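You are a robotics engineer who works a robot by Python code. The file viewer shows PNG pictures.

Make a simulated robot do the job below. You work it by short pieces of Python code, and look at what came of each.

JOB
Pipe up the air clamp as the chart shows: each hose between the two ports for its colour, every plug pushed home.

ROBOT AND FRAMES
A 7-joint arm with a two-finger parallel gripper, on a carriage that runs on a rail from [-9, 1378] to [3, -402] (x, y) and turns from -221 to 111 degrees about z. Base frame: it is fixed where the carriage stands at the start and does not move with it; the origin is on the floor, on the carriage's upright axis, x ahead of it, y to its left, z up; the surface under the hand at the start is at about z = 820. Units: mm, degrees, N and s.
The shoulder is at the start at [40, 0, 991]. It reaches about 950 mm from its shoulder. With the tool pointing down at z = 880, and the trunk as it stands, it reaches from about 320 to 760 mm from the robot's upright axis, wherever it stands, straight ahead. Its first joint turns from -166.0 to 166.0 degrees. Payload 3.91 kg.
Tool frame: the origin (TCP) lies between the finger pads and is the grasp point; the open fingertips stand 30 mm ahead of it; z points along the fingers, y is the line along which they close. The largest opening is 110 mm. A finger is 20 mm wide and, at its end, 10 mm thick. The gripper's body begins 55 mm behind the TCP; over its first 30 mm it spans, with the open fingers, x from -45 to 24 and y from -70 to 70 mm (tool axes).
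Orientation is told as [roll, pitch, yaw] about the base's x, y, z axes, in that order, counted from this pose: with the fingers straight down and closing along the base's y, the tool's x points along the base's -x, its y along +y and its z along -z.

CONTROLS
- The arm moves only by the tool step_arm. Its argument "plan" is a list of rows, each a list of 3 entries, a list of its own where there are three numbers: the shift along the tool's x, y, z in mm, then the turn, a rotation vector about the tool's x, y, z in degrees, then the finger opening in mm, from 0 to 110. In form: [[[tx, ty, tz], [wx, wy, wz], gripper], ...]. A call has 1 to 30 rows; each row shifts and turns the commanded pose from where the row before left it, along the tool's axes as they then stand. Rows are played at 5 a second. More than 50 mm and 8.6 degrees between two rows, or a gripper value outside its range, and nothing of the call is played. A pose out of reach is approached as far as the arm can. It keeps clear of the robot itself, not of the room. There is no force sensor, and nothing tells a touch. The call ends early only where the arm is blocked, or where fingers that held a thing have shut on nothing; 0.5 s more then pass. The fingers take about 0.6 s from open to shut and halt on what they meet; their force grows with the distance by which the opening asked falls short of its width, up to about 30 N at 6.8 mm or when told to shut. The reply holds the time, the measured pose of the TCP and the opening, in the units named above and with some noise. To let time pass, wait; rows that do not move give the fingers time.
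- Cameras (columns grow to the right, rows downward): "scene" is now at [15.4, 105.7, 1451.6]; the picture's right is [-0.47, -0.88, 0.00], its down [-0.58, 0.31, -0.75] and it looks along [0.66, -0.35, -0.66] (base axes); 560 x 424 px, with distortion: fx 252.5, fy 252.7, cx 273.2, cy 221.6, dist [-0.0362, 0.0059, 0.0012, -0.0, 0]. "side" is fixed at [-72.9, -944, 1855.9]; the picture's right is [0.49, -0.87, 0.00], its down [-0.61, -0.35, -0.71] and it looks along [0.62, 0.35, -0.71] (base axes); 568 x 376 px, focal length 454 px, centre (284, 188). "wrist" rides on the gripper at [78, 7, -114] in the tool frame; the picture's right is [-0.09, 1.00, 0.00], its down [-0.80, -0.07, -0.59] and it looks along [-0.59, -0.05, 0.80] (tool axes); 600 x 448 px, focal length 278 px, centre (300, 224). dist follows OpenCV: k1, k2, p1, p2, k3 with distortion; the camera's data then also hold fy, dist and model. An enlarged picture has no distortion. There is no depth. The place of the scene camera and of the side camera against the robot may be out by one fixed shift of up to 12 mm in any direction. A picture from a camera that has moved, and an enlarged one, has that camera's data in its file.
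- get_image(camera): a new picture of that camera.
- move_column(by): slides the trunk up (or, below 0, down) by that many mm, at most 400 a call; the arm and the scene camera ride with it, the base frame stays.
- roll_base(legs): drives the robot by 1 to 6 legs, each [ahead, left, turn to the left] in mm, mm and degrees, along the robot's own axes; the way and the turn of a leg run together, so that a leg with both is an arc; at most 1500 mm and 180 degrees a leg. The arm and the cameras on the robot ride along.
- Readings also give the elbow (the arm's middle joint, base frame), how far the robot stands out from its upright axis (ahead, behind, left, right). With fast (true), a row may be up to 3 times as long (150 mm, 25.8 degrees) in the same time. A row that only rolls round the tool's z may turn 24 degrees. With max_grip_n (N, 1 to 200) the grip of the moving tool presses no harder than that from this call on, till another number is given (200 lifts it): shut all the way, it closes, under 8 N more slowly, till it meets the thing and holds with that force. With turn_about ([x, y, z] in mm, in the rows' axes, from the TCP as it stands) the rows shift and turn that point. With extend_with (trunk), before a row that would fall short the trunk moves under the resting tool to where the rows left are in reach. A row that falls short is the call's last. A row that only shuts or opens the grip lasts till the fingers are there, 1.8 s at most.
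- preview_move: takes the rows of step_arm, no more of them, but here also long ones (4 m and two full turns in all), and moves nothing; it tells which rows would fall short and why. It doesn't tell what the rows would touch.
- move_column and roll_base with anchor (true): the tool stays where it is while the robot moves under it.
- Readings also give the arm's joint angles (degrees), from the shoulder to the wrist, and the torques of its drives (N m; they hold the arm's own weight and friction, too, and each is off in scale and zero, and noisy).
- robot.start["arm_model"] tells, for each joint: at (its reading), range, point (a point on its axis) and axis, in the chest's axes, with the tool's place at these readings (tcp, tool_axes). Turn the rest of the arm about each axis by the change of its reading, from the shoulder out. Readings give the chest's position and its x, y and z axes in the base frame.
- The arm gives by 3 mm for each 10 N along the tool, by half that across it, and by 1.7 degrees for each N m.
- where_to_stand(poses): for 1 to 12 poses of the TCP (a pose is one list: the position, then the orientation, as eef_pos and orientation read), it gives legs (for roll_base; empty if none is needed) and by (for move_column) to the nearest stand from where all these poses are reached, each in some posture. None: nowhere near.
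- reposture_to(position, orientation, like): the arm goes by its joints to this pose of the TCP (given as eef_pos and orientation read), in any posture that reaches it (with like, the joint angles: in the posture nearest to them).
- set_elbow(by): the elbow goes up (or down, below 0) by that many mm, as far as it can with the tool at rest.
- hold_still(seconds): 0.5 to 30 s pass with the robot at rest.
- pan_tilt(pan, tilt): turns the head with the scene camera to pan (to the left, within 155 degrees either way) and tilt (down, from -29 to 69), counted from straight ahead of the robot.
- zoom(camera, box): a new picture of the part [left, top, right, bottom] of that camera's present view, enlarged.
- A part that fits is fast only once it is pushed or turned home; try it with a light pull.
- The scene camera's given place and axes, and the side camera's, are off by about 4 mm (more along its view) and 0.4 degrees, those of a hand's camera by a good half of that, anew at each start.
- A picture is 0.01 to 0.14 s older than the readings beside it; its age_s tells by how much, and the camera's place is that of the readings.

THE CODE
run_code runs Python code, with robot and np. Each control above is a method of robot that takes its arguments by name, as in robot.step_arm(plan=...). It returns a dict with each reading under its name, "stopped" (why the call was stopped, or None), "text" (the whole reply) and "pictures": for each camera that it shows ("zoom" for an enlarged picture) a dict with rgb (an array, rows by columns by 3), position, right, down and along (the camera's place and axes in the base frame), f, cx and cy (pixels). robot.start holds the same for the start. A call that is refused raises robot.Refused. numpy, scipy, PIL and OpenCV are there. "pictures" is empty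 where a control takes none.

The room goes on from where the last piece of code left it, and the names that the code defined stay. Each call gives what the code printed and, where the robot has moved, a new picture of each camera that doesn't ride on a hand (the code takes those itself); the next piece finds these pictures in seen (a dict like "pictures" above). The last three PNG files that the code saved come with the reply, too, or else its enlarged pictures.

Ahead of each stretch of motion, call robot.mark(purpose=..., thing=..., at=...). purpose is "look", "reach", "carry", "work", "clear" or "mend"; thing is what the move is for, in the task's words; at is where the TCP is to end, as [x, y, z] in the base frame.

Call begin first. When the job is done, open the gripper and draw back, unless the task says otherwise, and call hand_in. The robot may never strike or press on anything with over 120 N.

Request:
begin()

```text
The code runs in /workdir/runs/start0.
time_s: 0.0
eef_pos: [491.1, 24.3, 1180.5]
orientation: [0.1, 0.0, 0.0]
gripper_width: 110.0
joint angles: [2.3, 8.1, 6.1, 84.1, -0.8, 87.8, 3.8]
joint torques: [-0.46, -14.29, 0.08, -6.13, 0.06, 0.1, -0.05]
elbow: [129.9, 2.5, 1362.4]
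trunk travel left (down, up): [-436.0, 154.0]
robot x, y, heading: [1.1, 2.9, 0.1]
stands out: [536.0, 209.0, 1589.0, 613.0]
chest position: [0.3, 0.2, 990.2]
chest axes: [[1.0, 0.0, 0.0], [0.0, 1.0, 0.0], [0.0, 0.0, 1.0]]
head pan, tilt: [-28.1, 41.3]
at 0 s; pictures: scene, side
```

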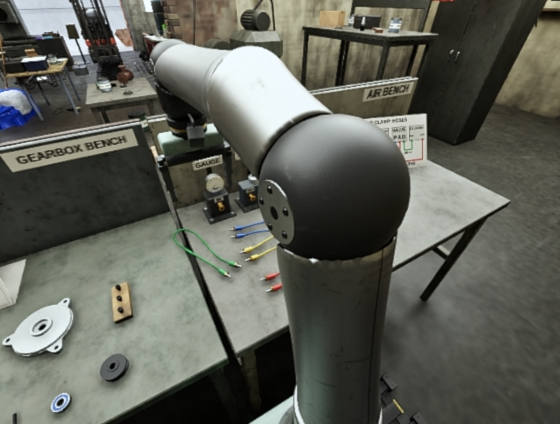

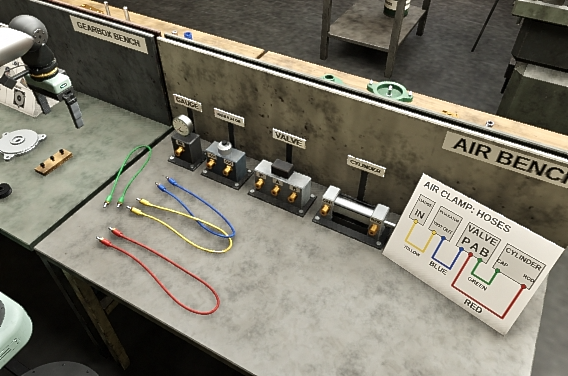

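```python
print(robot.start.keys())
print({k:v for k,v in robot.start.items() if k not in('pictures','text')})
from PIL import Image
def save(p,name):
    Image.fromarray(p['rgb']).save(name)
def Z(cam,box,name):
    r=robot.zoom(camera=cam,box=box)
    p=r['pictures']['zoom']; save(p,name); return p
z1=Z('side',[380,165,568,345],'a.png')
z2=Z('side',[160,85,320,225],'b.png')
z3=Z('side',[240,120,400,260],'c.png')
print({k:v for k,v in z1.items() if k!='rgb'},z1['rgb'].shape)
```

```text
dict_keys(['stopped', 'text', 'time_s', 'eef_pos', 'orientation', 'gripper_width', 'joint angles', 'joint torques', 'elbow', 'trunk travel left (down, up)', 'robot x, y, heading', 'stands out', 'chest position', 'chest axes', 'head pan, tilt', 'pictures', 'arm_model'])
{'stopped': None, 'time_s': 0.0, 'eef_pos': [491.1, 24.3, 1180.5], 'orientation': [0.1, 0.0, 0.0], 'gripper_width': 110.0, 'joint angles': [2.3, 8.1, 6.1, 84.1, -0.8, 87.8, 3.8], 'joint torques': [-0.46, -14.29, 0.08, -6.13, 0.06, 0.1, -0.05], 'elbow': [129.9, 2.5, 1362.4], 'trunk travel left (down, up)': [-436.0, 154.0], 'robot x, y, heading': [1.1, 2.9, 0.1], 'stands out': [536.0, 209.0, 1589.0, 613.0], 'chest position': [0.3, 0.2, 990.2], 'chest axes': [[1.0, 0.0, 0.0], [0.0, 1.0, 0.0], [0.0, 0.0, 1.0]], 'head pan, tilt': [-28.1, 41.3], 'arm_model': {'at': [2.26, 8.11, 6.08, 84.09, -0.78, 87.84, 3.81], 'range': [[-164.0, 164.0], [-84.0, 118.0], [-147.0, 147.0], [2.0, 147.0], [-164.0, 164.0], [-115.0, 115.0], [-172.0, 172.0]], 'point': [[40.0, 0.0, -160.0], [40.0, 0.0, 0.0], [56.1, -0.6, 112.9], [130.9, 0.4, 370.9], [247.3, 7.5, 404.3], [491.3, 23.7, 395.1], [491.3, 23.8, 325.1]], 'axis': [[0.0, 0.0, -1.0], [0.0394, 0.9992, 0.0], [0.141, -0.0056, 0.99], [-0.0655, 0.9977, 0.0149], [0.9971, 0.066, -0.0377], [-0.066, 0.9978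, 0.0014], [-0.0001, 0.0014, -1.0]], 'slides': [False, False, False, False, False, False, False], 'tcp': [491.3, 24.0, 190.1], 'tool_axes': [[-1.0, 0.0004, 0.0001], [0.0004, 1.0, 0.0014], [-0.0001, 0.0014, -1.0]]}}
{'position': array([ -72.9, -944. , 1855.9]), 'right': array([ 0.4933, -0.8698,  0.    ]), 'down': array([-0.6137, -0.3481, -0.7087]), 'along': array([ 0.6164,  0.3496, -0.7055]), 'f': 949.4, 'cx': -25.2, 'cy': 48.0, 'age_s': 0.097} (376, 568, 3)
at 0 s; pictures: a.png, b.png, c.png
```

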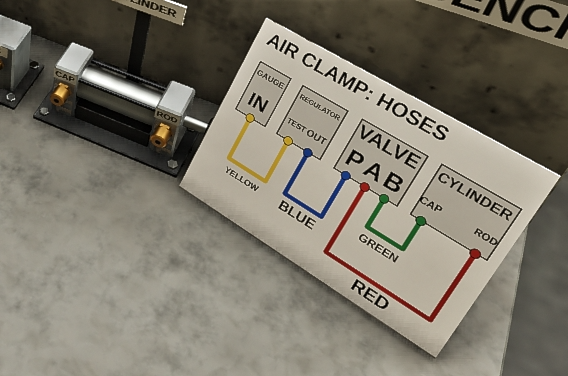

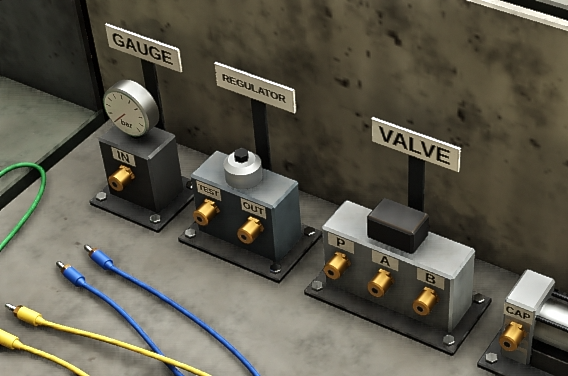

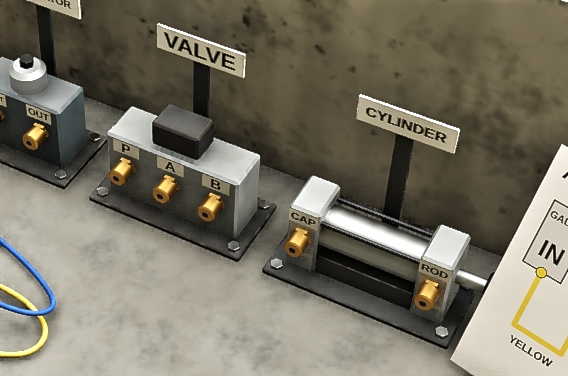

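```python
z4=Z('side',[85,135,265,325],'a.png')
z5=Z('side',[90,170,184,255],'b.png')
z6=Z('scene',[160,150,300,310],'c.png')
for k,p in robot.start['pictures'].items(): print(k,{a:b for a,b in p.items() if a!='rgb'})
```

```text
scene {'position': array([  15.4,  105.7, 1451.6]), 'right': array([-0.4716, -0.8818,  0.    ]), 'down': array([-0.5824,  0.3115, -0.7509]), 'along': array([ 0.6621, -0.3541, -0.6605]), 'f': 252.5, 'cx': 273.2, 'cy': 221.6, 'fy': 252.7, 'dist': array([-0.0362,  0.0059,  0.0012, -0.    ,  0.    ]), 'model': 'radial', 'age_s': 0.019}
wrist {'position': array([ 414.1,   30.1, 1294.2]), 'right': array([8.94e-02, 9.96e-01, 3.00e-04]), 'down': array([ 0.8009, -0.072 ,  0.5944]), 'along': array([ 0.592 , -0.0529, -0.8042]), 'f': 277.5, 'cx': 300.0, 'cy': 224.0, 'age_s': 0.047}
side {'position': array([ -72.9, -944. , 1855.9]), 'right': array([ 0.4933, -0.8698,  0.    ]), 'down': array([-0.6137, -0.3481, -0.7087]), 'along': array([ 0.6164,  0.3496, -0.7055]), 'f': 454.5, 'cx': 284.0, 'cy': 188.0, 'age_s': 0.097}
at 0 s; pictures: a.png, b.png, c.png
```

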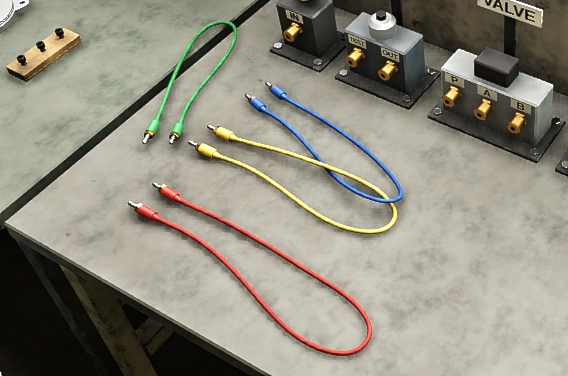

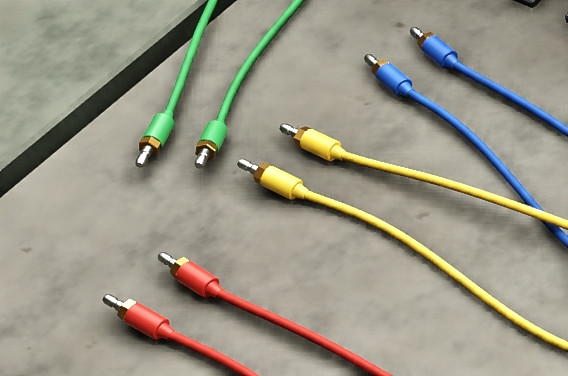

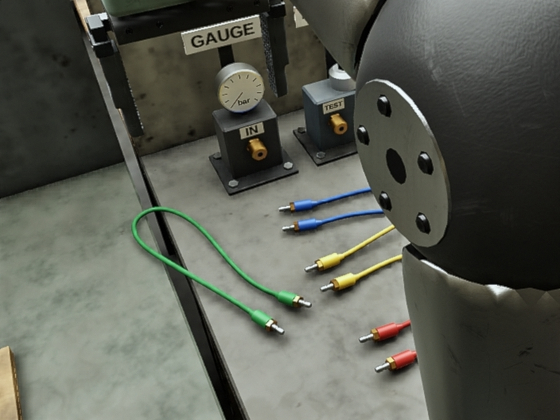

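```python
import cv2
from scipy.spatial.transform import Rotation as Rot
np.set_printoptions(precision=2,suppress=True,linewidth=150)
def ray(p,u,v):
    if 'dist' in p and p.get('dist') is not None:
        K=np.array([[p['f'],0,p['cx']],[0,p.get('fy',p['f']),p['cy']],[0,0,1]])
        x,y=cv2.undistortPoints(np.array([[[u,v]]],float),K,np.array(p['dist']))[0,0]
    else:
        x=(u-p['cx'])/p['f'];y=(v-p['cy'])/p['f']
    d=np.array(p['along'])+x*np.array(p['right'])+y*np.array(p['down'])
    return np.array(p['position'],float),d/np.linalg.norm(d)
def onz(p,u,v,z):
    o,d=ray(p,u,v); return o+d*(z-o[2])/d[2]
def onx(p,u,v,x):
    o,d=ray(p,u,v); return o+d*(x-o[0])/d[0]
def tri(*obs):
    A=np.zeros((3,3));b=np.zeros(3);rs=[]
    for p,u,v in obs:
        o,d=ray(p,u,v);M=np.eye(3)-np.outer(d,d);A+=M;b+=M@o;rs.append((o,M))
    X=np.linalg.solve(A,b)
    return X,np.array([np.linalg.norm(M@(X-o)) for o,M in rs])
def proj(p,X):
    d=np.array(X,float)-p['position'];z=d@p['along']
    return np.array([p['cx']+p['f']*(d@p['right'])/z,p['cy']+p['f']*(d@p['down'])/z])
def G(cam,name):
    p=robot.get_image(camera=cam)['pictures'][cam];save(p,name);return p
w0=G('wrist','a.png')
z7=Z('side',[180,205,245,255],'b.png')
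z8=Z('scene',[215,215,295,300],'c.png')
```

```text
at 0 s; pictures: a.png, b.png, c.png
```

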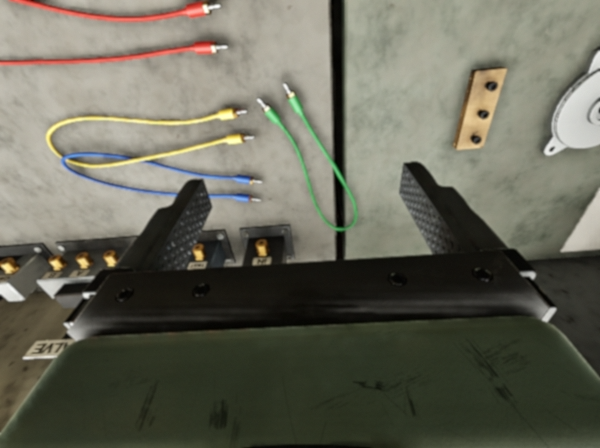

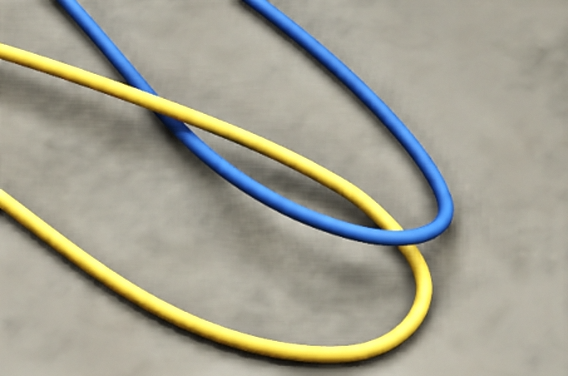

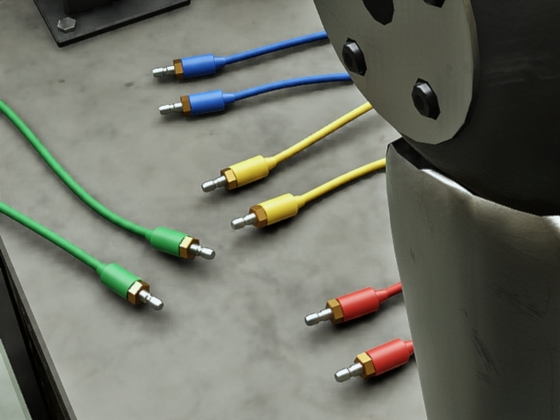

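```python
w1=Z('wrist',[200,70,320,160],'a.png')
w2=Z('wrist',[175,165,315,280],'b.png')
w3=Z('wrist',[160,0,260,75],'c.png')
print(w1['rgb'].shape)
```

```text
(448, 600, 3)
at 0 s; pictures: a.png, b.png, c.png
```

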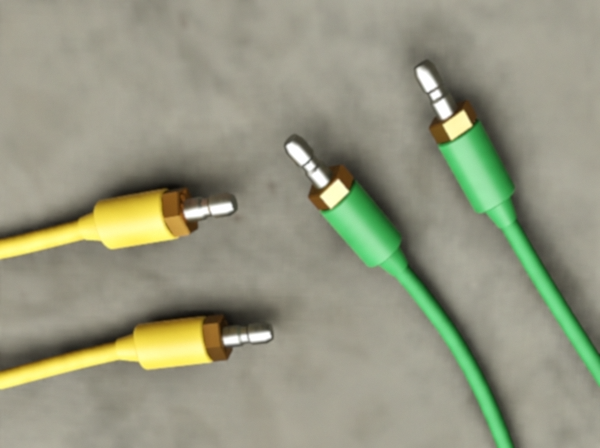

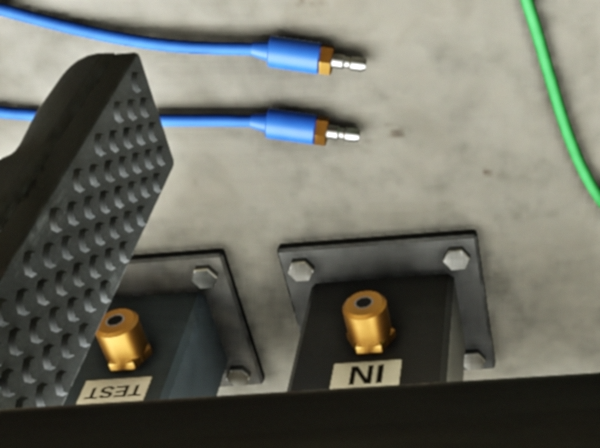

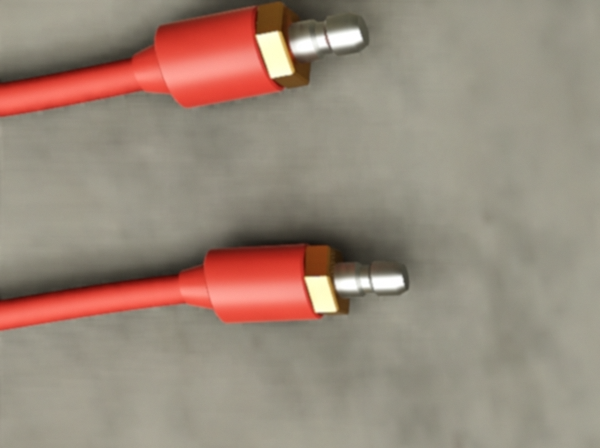

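```python
T={'g1':[(z5,140,164),(z8,162,306),(w1,423,63)],
'g2':[(z5,199,165),(z8,214,255),(w1,291,138)],
'y1':[(z5,239,162),(z8,232,224),(w1,236,204)],
'y2':[(z5,281,128),(z8,202,187),(w1,273,333)],
'b1':[(z5,366,57),(z8,160,110),(w2,366,65)],
'b2':[(z5,413,30),(z8,153,73),(w2,360,135)],
'r1':[(z5,104,298),(z8,336,377),(w3,368,32)],
'r2':[(z5,160,256),(z8,305,320),(w3,408,278)],
'IN':[(z2,115,184),(z6,259,155),(w2,365,302)],
'TEST':[(z2,200,218),(z6,341,127),(w2,117,320)]}
for k,v in T.items(): print(k,*tri(*v), tri(v[0],v[2])[0],tri(v[1],v[2])[0])
z9=Z('side',[165,130,235,180],'a.png')
z10=Z('side',[245,165,335,225],'b.png')
z11=Z('side',[310,190,395,245],'c.png')
```

```text
g1 [483.46   1.95 827.1 ] [4.29 3.68 6.39] [484.46   2.1  829.83] [492.54  -1.41 809.02]
g2 [499.34 -40.25 834.18] [4.2  3.59 6.66] [500.11 -40.43 837.31] [509.57 -45.2  815.15]
y1 [516.82 -60.81 833.44] [4.79 2.9  7.15] [517.24 -61.24 836.28] [528.17 -66.42 814.77]
y2 [560.17 -57.72 827.59] [5.11 2.81 7.58] [560.25 -58.43 830.65] [574.54 -63.61 806.79]
b1 [645.57 -60.1  825.76] [3.97 4.14 7.66] [645.26 -61.15 830.15] [668.43 -67.67 797.06]
b2 [685.36 -70.04 824.75] [3.37 4.12 7.15] [684.73 -71.27 829.23] [710.6  -78.13 795.45]
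r1 [384.61 -68.46 830.87] [5.44 1.79 6.66] [385.31 -68.4  832.2 ] [390.13 -73.05 818.12]
r2 [430.34 -71.14 828.12] [5.26 1.83 6.71] [430.84 -71.41 829.87] [437.16 -75.88 814.62]
IN [751.27 -72.15 876.68] [2.36 5.31 7.37] [749.5  -74.33 882.48] [790.28 -83.01 839.87]
TEST [ 752.06 -200.16  878.31] [2.83 3.02 5.67] [ 751.46 -201.04  881.05] [ 771.57 -210.12  861.34]
at 0 s; pictures: a.png, b.png, c.png
```

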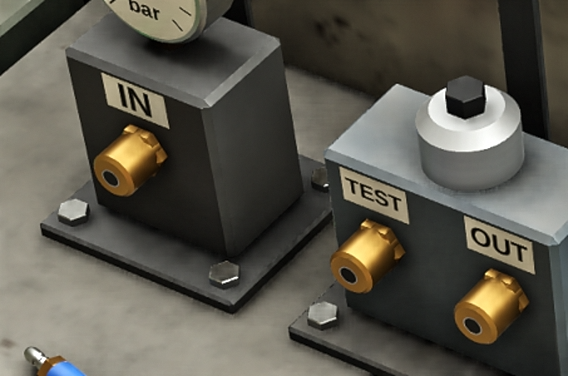

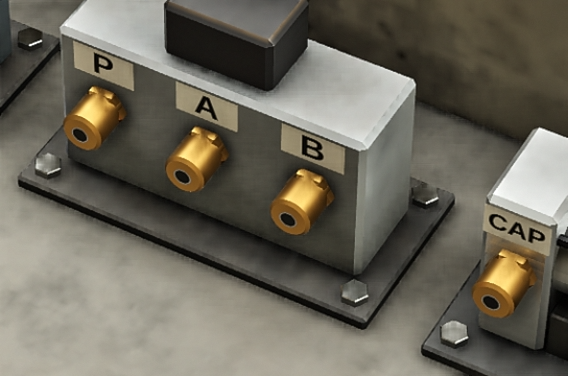

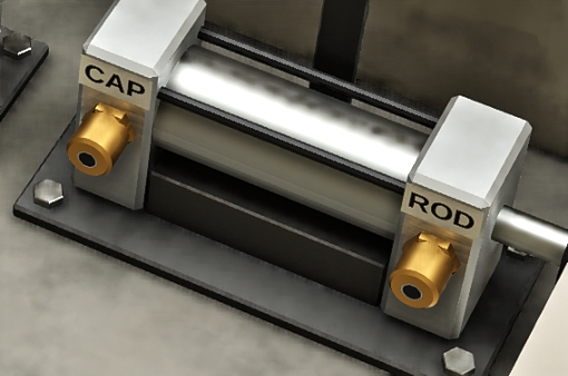

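```python
PO={'IN':(z9,109,178),'TEST':(z9,348,275),'OUT':(z9,473,326),'P':(z10,79,135),'A':(z10,182,177),'B':(z10,288,220),'CAP':(z10,491,303),'CAP2':(z11,87,160),'ROD':(z11,412,291)}
for k,v in PO.items(): print(k,onz(*v,880))
print('plate',[onz(z9,*q,826) for q in [(42,226),(233,308),(290,328)]],[onz(z10,*q,826) for q in [(19,181),(365,322),(453,194),(423,349)]])
# plug geometry, wrist
for nm,p,pts in [('r2',w3,[(408,278),(340,279),(308,281),(208,285),(180,287),(255,246),(255,321),(380,262),(380,295),(100,286),(100,317)]),('y1',w1,[(236,204),(185,210),(163,213),(100,224),(78,228),(130,194),(137,245)])]:
    P=np.array([onz(p,*q,829) for q in pts]);print(nm,P, np.linalg.norm(np.diff(P,axis=0),axis=1))
paths={'g':[(152,128),(160,110),(172,75),(190,42),(215,23),(233,25),(234,42),(215,70),(192,98),(178,128)],
'b':[(256,103),(285,122),(305,148),(330,172),(360,195),(390,200),(401,192),(390,172),(350,138),(310,112),(277,91)],
'y':[(205,150),(240,162),(275,185),(310,210),(345,228),(375,231),(394,220),(390,200),(360,180),(310,160),(260,145),(224,132)],
'r':[(146,212),(185,231),(220,258),(250,295),(285,332),(330,353),(360,348),(371,330),(355,305),(310,273),(260,243),(210,214),(170,193)]}
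for k,v in paths.items():
    P=np.array([onz(z4,*q,826) for q in v]);print(k,np.linalg.norm(np.diff(P,axis=0),axis=1).sum(),P[:,:2].round().tolist())
```

```text
IN [744.88 -74.01 880.  ]
TEST [ 745.21 -202.72  880.  ]
OUT [ 745.23 -267.11  880.  ]
P [ 744.98 -386.36  880.  ]
A [ 745.02 -444.56  880.  ]
B [ 745.19 -502.63  880.  ]
CAP [ 745.14 -609.36  880.  ]
CAP2 [ 745.29 -609.22  880.  ]
ROD [ 746.16 -758.44  880.  ]
plate [array([748.7 , -20.76, 826.  ]), array([ 747.6 , -130.29,  826.  ]), array([ 749.61, -160.17,  826.  ])] [array([ 747.15, -346.63,  826.  ]), array([ 749.36, -543.4 ,  826.  ]), array([ 847.28, -541.74,  826.  ]), array([ 747.82, -575.57,  826.  ])]
r2 [[ 436.36  -73.98  829.  ]
 [ 435.11  -90.08  829.  ]
 [ 434.83  -97.75  829.  ]
 [ 433.49 -121.62  829.  ]
 [ 433.29 -128.37  829.  ]
 [ 426.92 -108.2   829.  ]
 [ 441.64 -112.68  829.  ]
 [ 432.64  -79.79  829.  ]
 [ 439.12  -81.45  829.  ]
 [ 431.39 -147.23  829.  ]
 [ 437.51 -149.45  829.  ]] [16.15  7.67 23.91  6.75 21.15 15.38 34.1   6.69 66.23  6.51]
y1 [[ 524.7   -64.72  829.  ]
 [ 525.05  -81.49  829.  ]
 [ 525.33  -88.77  829.  ]
 [ 526.87 -109.93  829.  ]
 [ 527.46 -117.38  829.  ]
 [ 518.64  -97.94  829.  ]
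 [ 534.45  -99.6   829.  ]] [16.77  7.29 21.22  7.47 21.34 15.89]
g 563.5930364358192 [[510.0, 19.0], [546.0, 37.0], [617.0, 80.0], [696.0, 113.0], [756.0, 111.0], [768.0, 79.0], [733.0, 47.0], [662.0, 26.0], [593.0, 12.0], [531.0, -16.0]]
b 651.5008952404298 [[635.0, -87.0], [625.0, -155.0], [596.0, -218.0], [576.0, -282.0], [561.0, -347.0], [575.0, -391.0], [596.0, -397.0], [620.0, -360.0], [647.0, -266.0], [662.0, -176.0], [674.0, -98.0]]
y 701.626336639405 [[516.0, -86.0], [524.0, -150.0], [515.0, -226.0], [503.0, -301.0], [501.0, -364.0], [518.0, -405.0], [548.0, -417.0], [575.0, -391.0], [585.0, -330.0], [580.0, -240.0], [566.0, -153.0], [560.0, -86.0]]
r 842.2697915269591 [[383.0, -96.0], [385.0, -170.0], [374.0, -245.0], [348.0, -321.0], [327.0, -397.0], [332.0, -467.0], [356.0, -496.0], [385.0, -493.0], [405.0, -452.0], [416.0, -369.0], [421.0, -276.0], [426.0, -179.0], [426.0, -101.0]]
at 0 s; pictures: none, as the robot has not moved
```

```python
r=robot.get_image(camera='wrist');print(r.keys(),r['text'])
ps=[robot.get_image(camera='wrist')['pictures']['wrist'] for i in range(6)]
for p in ps: print(p['position'],p['along']*1000,p['right']*1000)
Z('side',[0,10,130,140],'a.png')
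Z('side',[160,85,250,175],'b.png')
Z('scene',[140,70,250,200],'c.png')
print(robot.where_to_stand(poses=[[680,-105,851,0,0,90],[728,-386,903,0,0,0],[728,-74,903,0,0,0],[520,-95,851,0,0,90]]))
print(robot.where_to_stand(poses=[[385,-105,851,0,0,90],[728,-609,903,0,0,0],[510,19,851,0,0,-150]]))
for roll in (0,-15,-25,-35):
    a=np.radians(roll)
    print(roll,robot.where_to_stand(poses=[[728,-758-23*np.sin(a),880+23*np.cos(a),roll,0,0]]))
```

```text
dict_keys(['stopped', 'text', 'taken', 'pictures']) taken
[ 414.1   30.1 1294.2] [ 592.   -52.9 -804.2] [ 89.4 996.    0.3]
[ 414.1   30.1 1294.2] [ 592.   -52.9 -804.2] [ 89.4 996.    0.3]
[ 414.1   30.1 1294.2] [ 592.   -52.9 -804.2] [ 89.4 996.    0.3]
[ 414.1   30.1 1294.2] [ 592.   -52.9 -804.2] [ 89.4 996.    0.3]
[ 414.1   30.1 1294.2] [ 592.   -52.9 -804.2] [ 89.4 996.    0.3]
[ 414.1   30.1 1294.2] [ 592.   -52.9 -804.2] [ 89.4 996.    0.3]
{'stopped': None, 'text': 'legs: [[1.5, -232.4, 0.0]]\nby: 100.0', 'legs': [[1.5, -232.4, 0.0]], 'by': 100.0, 'pictures': {}}
{'stopped': None, 'text': 'legs: None\nby: None', 'legs': None, 'by': None, 'pictures': {}}
0 {'stopped': None, 'text': 'legs: None\nby: None', 'legs': None, 'by': None, 'pictures': {}}
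-15 {'stopped': None, 'text': 'legs: None\nby: None', 'legs': None, 'by': None, 'pictures': {}}
-25 {'stopped': None, 'text': 'legs: None\nby: None', 'legs': None, 'by': None, 'pictures': {}}
-35 {'stopped': None, 'text': 'legs: None\nby: None', 'legs': None, 'by': None, 'pictures': {}}
at 0 s; pictures: scene, side, a.png, b.png, c.png
```

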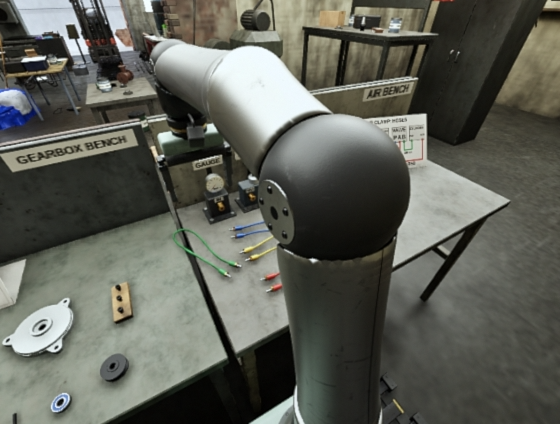

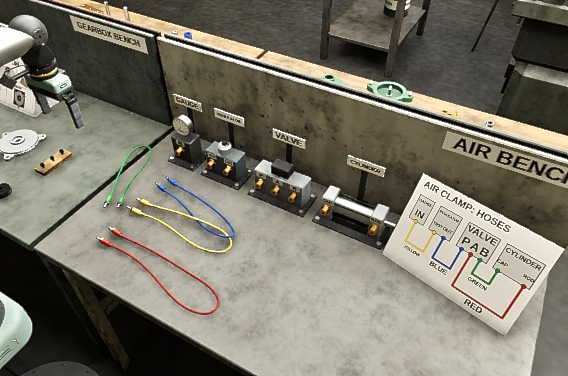

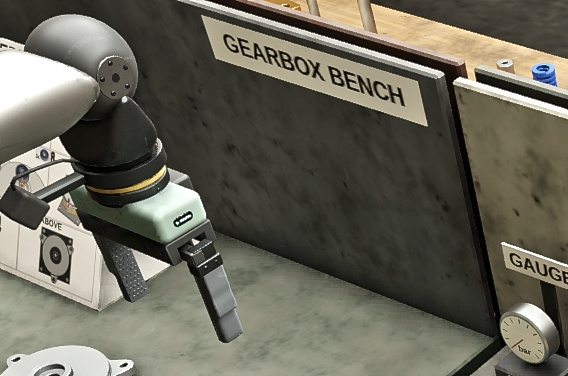

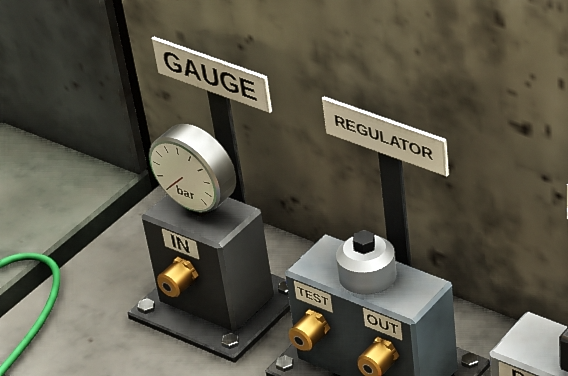

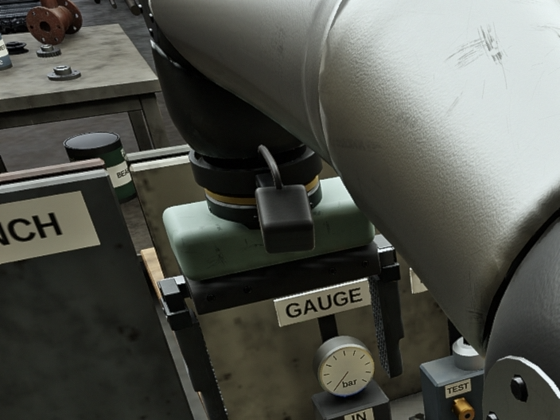

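```python
from scipy.optimize import least_squares
AM=robot.start['arm_model']
q0=np.array(AM['at']);RNG=np.array(AM['range']);PT=np.array(AM['point']);AX=np.array(AM['axis']);AX/=np.linalg.norm(AX,axis=1)[:,None]
R0=np.diag([-1.,1,-1])
def RPY(o): return Rot.from_euler('xyz',o,degrees=True).as_matrix()@R0
def toRPY(R): return Rot.from_matrix(R@R0.T).as_euler('xyz',degrees=True)
def fk(q):
    R=np.eye(3);t=np.zeros(3);el=None
    for i in range(7):
        if i==3: el=R@PT[3]+t
        Ri=Rot.from_rotvec(AX[i]*np.radians(q[i]-q0[i])).as_matrix()
        t=t+R@(PT[i]-Ri@PT[i]);R=R@Ri
    return R@np.array(AM['tcp'])+t,R@np.array(AM['tool_axes']).T,el
def ik(p,R,chest,head=0,qi=q0):
    H=Rot.from_euler('z',head,degrees=True).as_matrix()
    p=H.T@(np.array(p)-chest);R=H.T@R
    def f(q):
        a,b,_=fk(q);return np.r_[a-p,300*Rot.from_matrix(b@R.T).as_rotvec(),0.01*(q-qi)]
    s=least_squares(f,np.clip(qi,RNG[:,0]+.1,RNG[:,1]-.1),bounds=(RNG[:,0],RNG[:,1]))
    return s.x,np.linalg.norm(s.fun[:6])
for cz in (990,1090):
  for nm,p,o,cy in [('P',[728,-386,903],[0,0,0],-230),('b2',[680,-105,851],[0,0,90],-230),('CAP',[728,-609,903],[0,0,0],-400),('ROD',[728,-758,903],[0,0,0],-400),('ROD-20',[728,-750,902],[-20,0,0],-400),('ROD-30',[728,-746,900],[-30,0,0],-400),('r1',[385,-105,851],[0,0,90],-400),('g1',[510,19,851],[0,0,-150],-400)]:
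    print(cz,nm,*ik(p,RPY(o),np.array([2,cy,cz])))
print(ik([728,-750,902],RPY([-20,0,0]),np.array([3,-400,1090]),-20))
# component heights
zb=robot.zoom(camera='side',box=[160,85,250,175])['pictures']['zoom'];zc=robot.zoom(camera='scene',box=[140,70,250,200])['pictures']['zoom']
print('dial',tri((zb,183,177),(zc,345,371)),'label',tri((zb,153,38),(zc,274,300)),'INlabel',tri((zb,180,244),(zc,358,419)))
```

```text
990 P [ 14.24  58.82   3.8   44.62  -3.34  76.64 -11.49] 0.0037923118646789955
990 b2 [  0.94  52.66  22.12  68.76 -19.79  62.17 -67.55] 0.002114593174979861
990 CAP [ 18.1   63.04   3.75  36.29  -3.39  80.74 -15.85] 0.006175850262475546
990 ROD [ 27.2   75.55  -3.63  11.68   3.54  89.34 -27.93] 32.186014529578365
990 ROD-20 [ 21.61  76.28  -5.85  11.73 -12.8   83.93 -22.2 ] 3.632902312294759
990 ROD-30 [ 17.19  68.17  -8.99  31.12 -20.87  71.41 -14.73] 0.008341214716908747
990 r1 [-15.82  29.03  30.22 115.87 -22.03  40.63 -30.13] 0.0019073404006398368
990 g1 [-62.84  52.79 -36.7   75.46  32.56  62.2  172.  ] 0.006197081924381644
1090 P [ 14.35  64.52   3.78  49.49  -3.73  66.08 -11.21] 0.00282771305150625
1090 b2 [  0.63  61.15  21.39  69.55 -23.43  53.45 -65.45] 0.0021996035317104934
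1090 CAP [ 18.27  68.     3.76  42.36  -3.72  69.72 -15.56] 0.004246137891153517
1090 ROD [ 27.18  83.    -3.84  11.68   3.84  82.66 -27.96] 24.896012000996652
1090 ROD-20 [ 21.27  79.02  -5.03  21.9  -14.27  72.   -18.31] 0.01898903604297949
1090 ROD-30 [ 16.67  74.02  -9.75  35.35 -21.46  62.47  -9.95] 0.0060677025593674815
1090 r1 [-21.34  40.75  23.46 116.55 -32.36  29.03 -21.47] 0.002368483520792373
1090 g1 [-58.96  59.95 -29.25  76.19  32.4   52.13 172.  ] 0.005494661648552161
(array([  0.47,  76.49,  -3.07,  27.06, -16.68,  69.9 , -16.13]), np.float64(0.01143161374795617))
dial (array([791.07, -69.28, 954.9 ]), array([0.51, 0.51])) label (array([ 839.89,  -17.31, 1035.29]), array([1.63, 1.63])) INlabel (array([772.75, -69.72, 900.01]), array([1.45, 1.45]))
at 0 s; pictures: 034_zoom.png, 035_zoom.png
```

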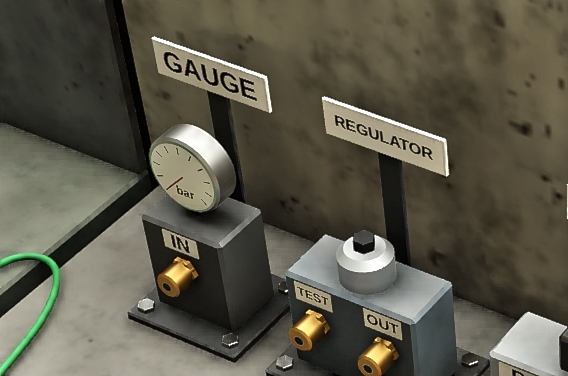

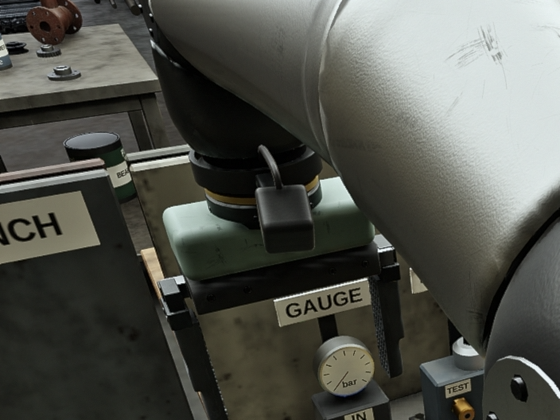

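```python
from scipy.spatial.transform import Slerp
LOG=[]
def rd(r,show=True):
    global last
    last=r;LOG.append({k:v for k,v in r.items() if k!='pictures'})
    if show: print('t',r['time_s'],'pos',r['eef_pos'],'ori',r['orientation'],'w',r['gripper_width'],'stop',r['stopped'],'\n  q',r['joint angles'],'tau',r['joint torques'],'chest',r['chest position'])
    return r
robot.mark(purpose='reach',thing='blue hose plug',at=[492,-207,1180])
r=rd(robot.roll_base(legs=[[1.5,-232,0]]));print(r['text'])
w4=G('wrist','a.png')
```

```text
t 1.6 pos [492.8, -209.8, 1181.1] ori [0.2, 0.0, -0.2] w 110.0 stop None 
  q [2.3, 8.1, 6.1, 84.1, -0.7, 87.8, 3.8] tau [-1.19, -14.68, 0.72, -6.2, 0.11, 0.02, -0.01] chest [2.2, -232.2, 990.4]
time_s: 1.6
eef_pos: [492.8, -209.8, 1181.1]
orientation: [0.2, 0.0, -0.2]
gripper_width: 110.0
joint angles: [2.3, 8.1, 6.1, 84.1, -0.7, 87.8, 3.8]
joint torques: [-1.19, -14.68, 0.72, -6.2, 0.11, 0.02, -0.01]
elbow: [132.4, -231.4, 1362.8]
trunk travel left (down, up): [-436.0, 154.0]
robot x, y, heading: [-0.9, -228.9, 0.1]
stands out: [537.0, 209.0, 1820.0, 382.0]
chest position: [2.2, -232.2, 990.4]
chest axes: [[1.0, -0.0035, -0.0002], [0.0035, 1.0, 0.0006], [0.0002, -0.0006, 1.0]]
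head pan, tilt: [-28.2, 41.3]
at 2 s; pictures: scene, side, a.png
```

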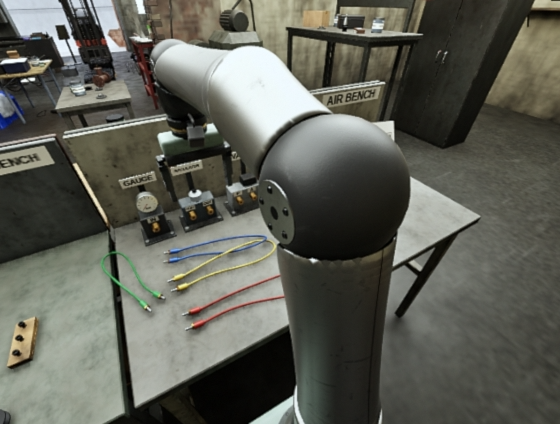

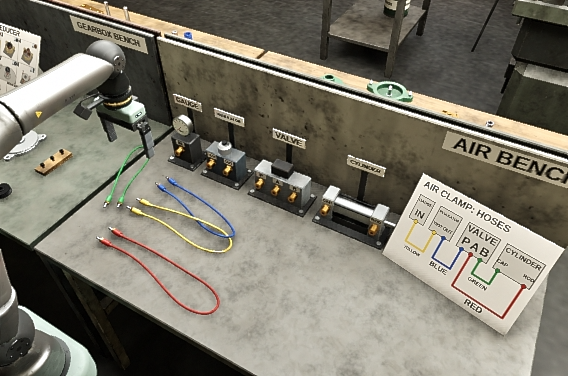

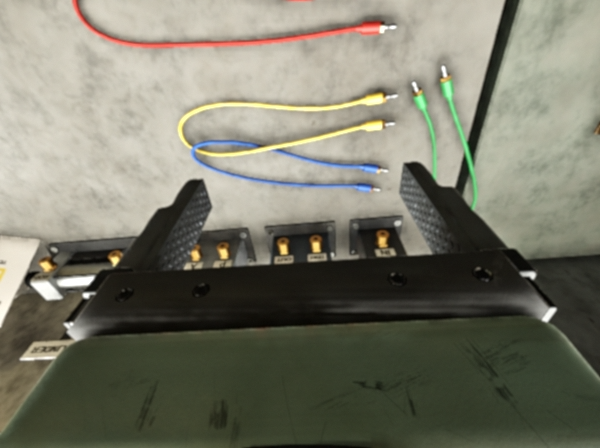

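```python
w5=Z('wrist',[350,55,470,145],'a.png')
w6=Z('wrist',[265,155,410,265],'b.png')
w7=Z('wrist',[175,215,275,280],'c.png')
print({k:v for k,v in w4.items() if k!='rgb'})
```

```text
{'position': array([ 416.2, -203. , 1294.8]), 'right': array([0.09, 1.  , 0.01]), 'down': array([ 0.8 , -0.08,  0.59]), 'along': array([ 0.59, -0.05, -0.8 ]), 'f': 277.5, 'cx': 300.0, 'cy': 224.0, 'age_s': 0.028}
at 2 s; pictures: a.png, b.png, c.png
```

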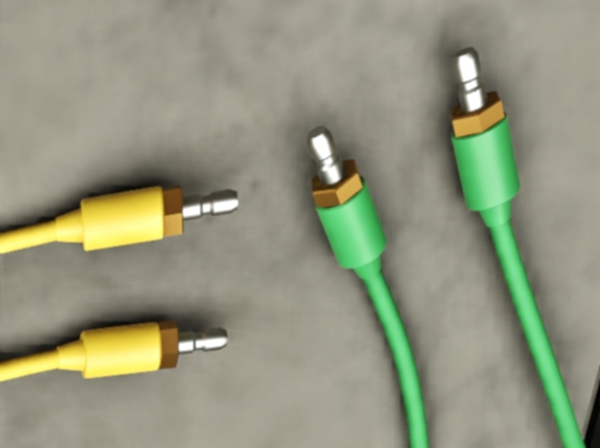

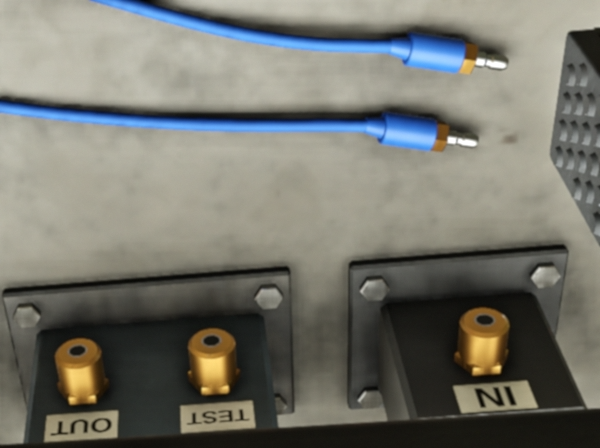

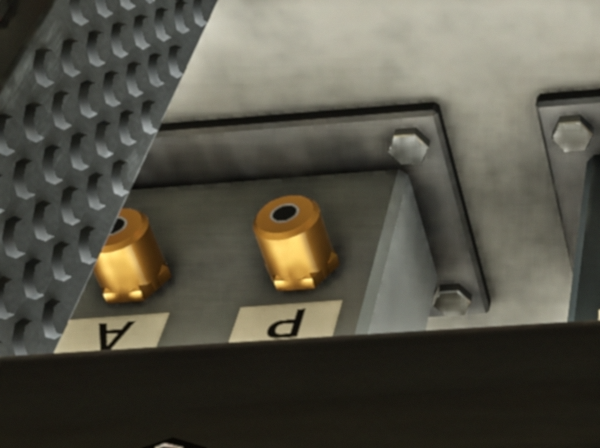

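```python
T['g1'].append((w5,467,51));T['g2'].append((w5,319,130));T['y1'].append((w5,238,200));T['y2'].append((w5,228,338))
T['b1'].append((w6,507,63));T['b2'].append((w6,478,142));T['IN'].append((w6,485,320));T['TEST'].append((w6,211,340))
T['IN'][0]=PO['IN'];T['TEST'][0]=PO['TEST']
T['OUT']=[PO['OUT'],(w6,77,351)];T['P']=[PO['P'],(w7,284,213)]
T['boltG1']=[(z9,73,209),(w2,456,259),(w6,546,275)]
T['boltG2']=[(z9,224,271),(w2,301,271),(w6,374,290)]
T['boltR1']=[(z9,322,312),(w2,204,279),(w6,268,298)]
for k,v in T.items():
    if len(v)>=4 or k.startswith('bolt'): print(k,*tri(*v[-2:]))
print(tri(*T['OUT']),tri(*T['P']))
print('b2 back',tri((w2,253,121),(w6,368,127)),'b2 sleeve',tri((w2,292,126),(w6,411,132)))

def mkrows(p0,R0_,g0,wps,vmax=45,wmax=8,blend=25,ease=True):
    """wps: list of (p,R,g). Rounded path, eased at both ends; returns rows."""
    P=[np.array(p0,float)]+[np.array(w[0],float) for w in wps];Rs=[R0_]+[w[1] for w in wps];Gs=[g0]+[w[2] for w in wps]
    L=[max(np.linalg.norm(P[i+1]-P[i])/vmax,np.degrees(Rot.from_matrix(Rs[i].T@Rs[i+1]).magnitude())/wmax,1e-3) for i in range(len(wps))]
    S=np.r_[0,np.cumsum(L)];tot=S[-1]
    sl=Slerp(S,Rot.from_matrix(np.array(Rs)));PA=np.array(P)
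    pos=lambda s:np.array([np.interp(s,S,PA[:,k]) for k in range(3)]).T
    if ease and tot>1.0:
        n=int(np.ceil(tot+1.2));w=np.ones(n);w[0]=.55;w[-1]=.35
        if n>3:w[-2]=.9
    else:
        n=max(1,int(np.ceil(tot)));w=np.ones(n)
    ss=np.cumsum(w)/w.sum()*tot;ss[-1]=tot
    rows=[];p=P[0];R=Rs[0]
    for s in ss:
        h=min(blend/vmax,s,tot-s);u=np.clip(np.linspace(s-h,s+h,9),0,tot)
        pn=pos(u).mean(0);Rn=sl(u).mean().as_matrix()
        rows.append([(R.T@(pn-p)).tolist(),np.degrees(Rot.from_matrix(R.T@Rn).as_rotvec()).tolist(),float(np.interp(s,S,Gs))])
        p,R=pn,Rn
    return rows
C={'p':np.array(last['eef_pos']),'R':RPY([0.1,0,-0.1]),'g':110.}
def go(wps,preview=False,kw={},**k):
    rows=mkrows(C['p'],C['R'],C['g'],wps,**k)
    if preview: print(len(rows),robot.preview_move(plan=rows)['text']);return
    r=rd(robot.step_arm(plan=rows,**kw))
    C.update(p=np.array(wps[-1][0],float),R=wps[-1][1],g=wps[-1][2])
    print('  rows',len(rows),'err',np.array(r['eef_pos'])-C['p'],np.degrees(Rot.from_matrix(RPY(r['orientation'])@C['R'].T).as_rotvec()))
    if r['stopped']: print(r['text'])
    return r
go([([680,-105,915],RPY([0,0,80]),42)],preview=True)
```

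```text
g1 [488.36   0.78 837.71] [0.39 0.39]
g2 [504.14 -41.19 844.04] [0.37 0.37]
y1 [521.89 -62.1  841.91] [0.26 0.26]
y2 [564.77 -59.08 837.21] [0.32 0.32]
b1 [649.97 -61.76 834.03] [0.47 0.47]
b2 [688.71 -71.44 834.  ] [0.92 0.92]
IN [754.92 -74.83 883.84] [0.76 0.76]
TEST [ 756.55 -202.16  881.99] [0.43 0.43]
boltG1 [766.46 -32.67 838.75] [0.44 0.44]
boltG2 [ 769.3  -117.77  836.26] [0.63 0.63]
boltR1 [ 769.57 -171.49  836.34] [0.3 0.3]
(array([ 751.36, -265.55,  881.14]), array([5.43, 5.43])) (array([ 752.1 , -384.42,  880.02]), array([5.48, 5.48]))
b2 back (array([ 675.96, -122.58,  833.98]), array([0.88, 0.88])) b2 sleeve (array([ 679.01, -103.28,  836.56]), array([0.87, 0.87]))
12 every row is in reach
at 2 s; pictures: scene, side
```

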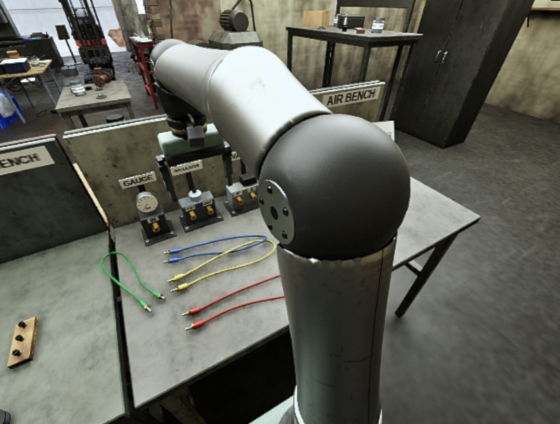

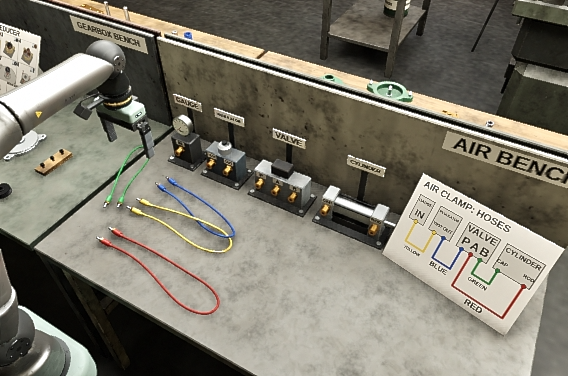

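```python
robot.mark(purpose='reach',thing='blue hose plug',at=[680,-103,858])
go([([675,-106,975],RPY([0,0,72]),32),([680,-103,905],RPY([0,0,76]),30)])
w8=G('wrist','a.png');w8r=last
w9=Z('wrist',[235,100,365,200],'b.png')
z12=Z('side',[130,130,220,200],'c.png')
```

```text
t 4.4 pos [681.3, -102.2, 907.1] ori [-0.1, 0.0, 76.2] w 31.8 stop None 
  q [-2.3, 48.7, 17.6, 65.7, -14.3, 67.5, -56.6] tau [-0.56, -26.88, 2.28, -6.15, 0.15, 0.06, 0.03] chest [0.8, -231.2, 990.6]
  rows 12 err [1.3 0.8 2.1] [-0.02 -0.1   0.2 ]
at 4 s; pictures: scene, side, a.png, b.png, c.png
```

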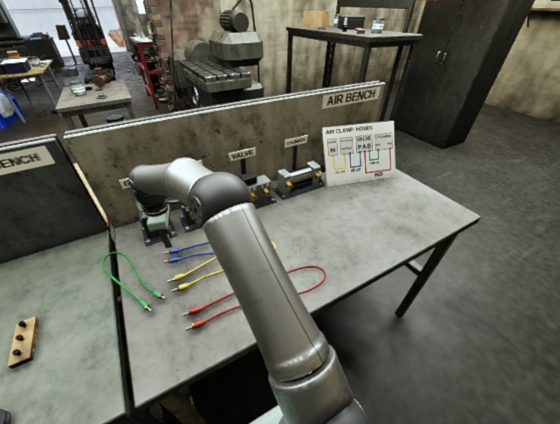

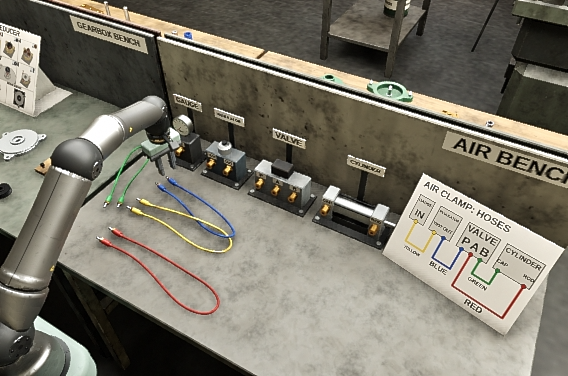

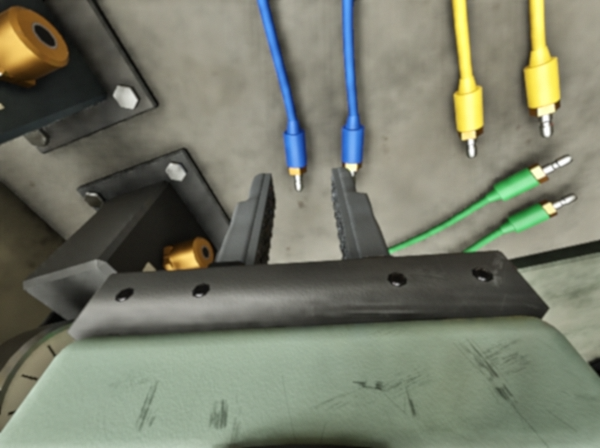

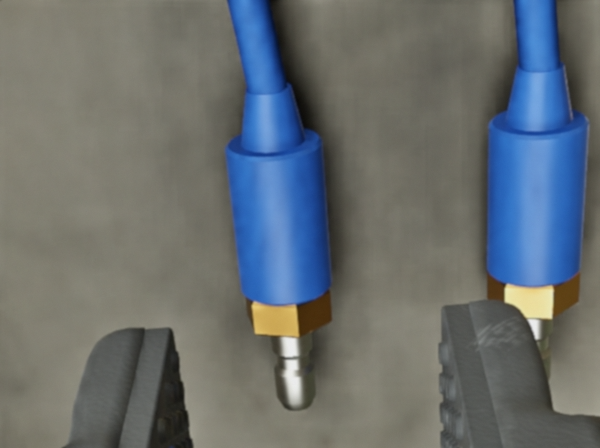

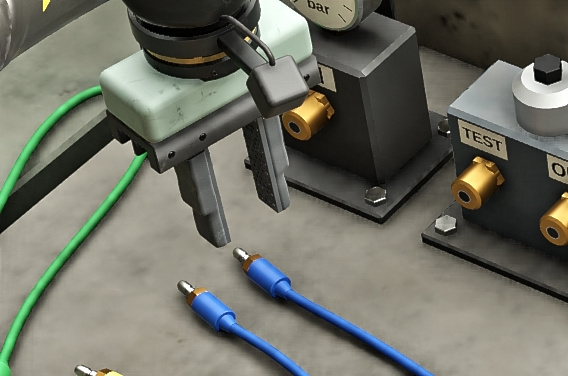

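```python
w10=Z('wrist',[0,0,170,127],'a.png')
w11=Z('wrist',[90,140,270,275],'b.png')
w12=Z('wrist',[440,105,595,221],'c.png')
```

```text
at 4 s; pictures: a.png, b.png, c.png
```

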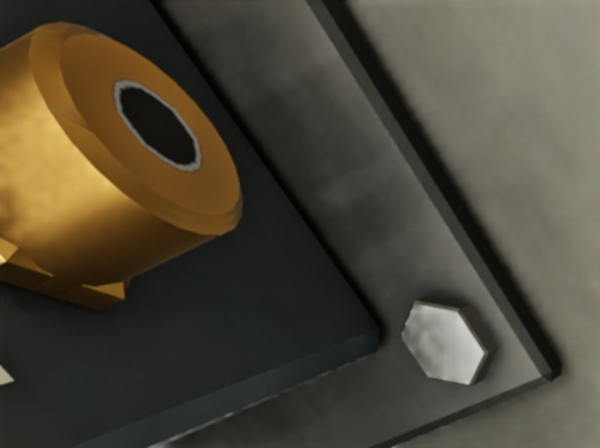

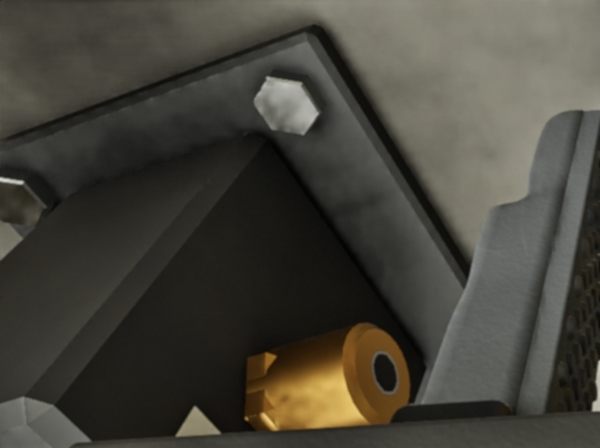

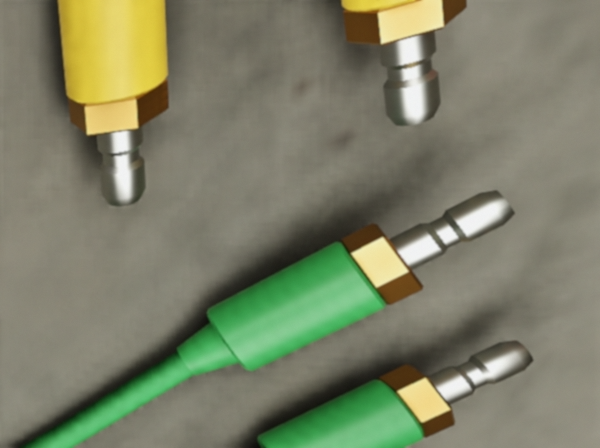

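```python
T['TEST'].append((w10,158,125.5));T['boltR1'].append((w10,443,343));T['boltG2'].append((w11,286,106));T['IN'].append((w11,385,373))
T['y2'].append((w12,123,200));T['y1'].append((w12,412,117));T['g2'].append((w12,505,201));T['g1'].append((w12,525,350));T['b2'].append((w9,296,405))
T['b2back']=[(w2,253,121),(w6,368,127),(w9,268,92),(z5,459,66)]
for k in ('A','B','CAP','ROD'):T[k]=[PO[k]]
T['A'].append((w7,115,226))
def kind(p):
    if abs(p['position'][2]-1855.9)<1: return 'side'
    if p['rgb'].shape[1]==600: return 'wrist'
    return 'scene'
def adj(p,d):
    M=np.array([p['right'],p['down'],p['along']]).T
    M2=M@Rot.from_rotvec(np.radians(d[3:6])).as_matrix()
    q=dict(p);q.update(position=p['position']+M@d[:3],right=M2[:,0],down=M2[:,1],along=M2[:,2]);return q
CAL={'wrist':np.zeros(6),'side':np.zeros(6),'scene':np.zeros(6)};POSE={};X={}
PORTS=['IN','TEST','OUT','P','A','B','CAP','ROD']
def key(p): return tuple(np.round(p['position'],1))
def cal(p): return adj(p,CAL[kind(p)]+POSE.get(key(p),np.zeros(6)))
EXTRA=[]
def BA(show=True):
    names=list(T);poses=sorted({key(o[0]) for v in T.values() for o in v if kind(o[0])=='wrist'})
    x0=np.r_[CAL['wrist'],CAL['side'],CAL['scene'],np.zeros(6*len(poses)),np.concatenate([X[n] if n in X else (tri(*T[n])[0] if len(T[n])>1 else onz(*T[n][0],880)) for n in names])]
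    off={'wrist':0,'side':6,'scene':12};nb=18+6*len(poses)
    def f(x,det=False):
        res=[x[0:3]/2.5,x[3:6]/.25,x[6:9]/8,x[9:12]/.4,(x[12:15])/8,x[15:18]/.4,(x[18:nb].reshape(-1,6)/[.3,.3,.3,.08,.08,.08]).ravel()]
        P=x[nb:].reshape(-1,3);out={}
        for n,Xn in zip(names,P):
            for p,u,v in T[n]:
                k=kind(p);d=x[off[k]:off[k]+6]
                if k=='wrist': i=18+6*poses.index(key(p));d=d+x[i:i+6]
                q=adj(p,d);dist=(Xn-q['position'])@q['along']
                e=(proj(q,Xn)-[u+.5,v+.5])
                s=1.0 if (n in PORTS or n.startswith('bolt')) else np.hypot(1.5,.5*q['f']/dist)
                res.append(e/s);out.setdefault(n,[]).append(round(float(np.linalg.norm(e)*dist/q['f']),2))
        PP=np.array([P[names.index(n)] for n in PORTS])
        res.append((PP[:,2]-PP[:,2].mean())/.3)
        for fn in EXTRA: res.append(fn(x))
        return out if det else np.concatenate(res)
    s=least_squares(f,x0,loss='soft_l1',f_scale=2);x=s.x
    sd=np.sqrt(np.diag(np.linalg.inv(s.jac.T@s.jac)))
    for k in off: CAL[k]=x[off[k]:off[k]+6]
    for i,k in enumerate(poses): POSE[k]=x[18+6*i:24+6*i]
    det=f(x,True)
    for i,n in enumerate(names):
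        X[n]=x[nb+3*i:nb+3*i+3]
        if show is True or (show and n in show): print(n,X[n],sd[nb+3*i:nb+3*i+3],det[n])
    print(CAL,sd[:6])
BA()
```

```text
g1 [489.99  -1.31 831.86] [0.75 0.89 2.63] [1.07, 0.86, 0.24, 0.53, 0.25]
g2 [506.05 -43.42 838.2 ] [0.77 0.89 2.6 ] [0.97, 0.78, 0.24, 0.48, 0.13]
y1 [523.58 -64.6  837.2 ] [0.78 0.9  2.6 ] [0.29, 0.36, 0.16, 0.22, 0.35]
y2 [567.07 -61.45 831.61] [0.81 0.89 2.62] [1.18, 0.49, 0.32, 0.35, 0.12]
b1 [652.85 -64.14 829.23] [1.23 0.98 2.92] [0.42, 0.26, 0.25, 0.2]
b2 [692.73 -73.91 828.44] [1.07 0.98 2.74] [0.68, 0.29, 0.61, 0.55, 0.18]
r1 [391.77 -71.51 835.06] [0.92 1.13 2.94] [0.52, 0.13, 0.18]
r2 [437.15 -74.45 832.48] [0.92 1.09 2.92] [0.42, 0.59, 0.15]
IN [757.84 -77.08 880.85] [1.11 0.97 2.56] [0.5, 1.56, 0.13, 0.28, 0.06]
TEST [ 758.52 -205.08  880.82] [1.16 1.13 2.57] [0.08, 1.57, 0.39, 0.22, 0.01]
OUT [ 759.04 -269.23  880.84] [1.26 1.26 2.59] [0.08, 0.11]
P [ 759.23 -388.85  880.94] [1.41 1.5  2.59] [0.32, 0.16]
boltG1 [770.98 -34.88 834.06] [1.36 1.01 2.77] [0.39, 0.16, 0.55]
boltG2 [ 771.94 -120.44  834.08] [1.22 1.04 2.71] [0.19, 0.26, 0.37, 0.02]
boltR1 [ 772.22 -174.21  834.08] [1.24 1.07 2.69] [0.04, 0.28, 0.52, 0.06]
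b2back [ 679.64 -125.79  828.18] [1.11 1.02 2.86] [0.35, 1.01, 0.32, 2.38]
A [ 759.93 -446.21  880.72] [1.51 1.65 2.59] [0.33, 0.13]
B [ 760.1  -504.71  880.83] [1.79 1.86 2.59] [0.0]
CAP [ 760.6  -611.53  880.83] [2.06 2.09 2.59] [0.0]
ROD [ 762.41 -760.89  880.83] [2.47 2.42 2.59] [0.0]
{'wrist': array([-0.58, -0.63,  0.7 , -0.13, -0.2 , -0.07]), 'side': array([  7.09, -12.77,   4.71,  -0.15,   0.07,  -0.2 ]), 'scene': array([-1.11, -8.87, -0.5 ,  0.14,  0.09,  0.56])} [1.23 1.76 2.02 0.14 0.15 0.15]
at 4 s; pictures: none, as the robot has not moved
```

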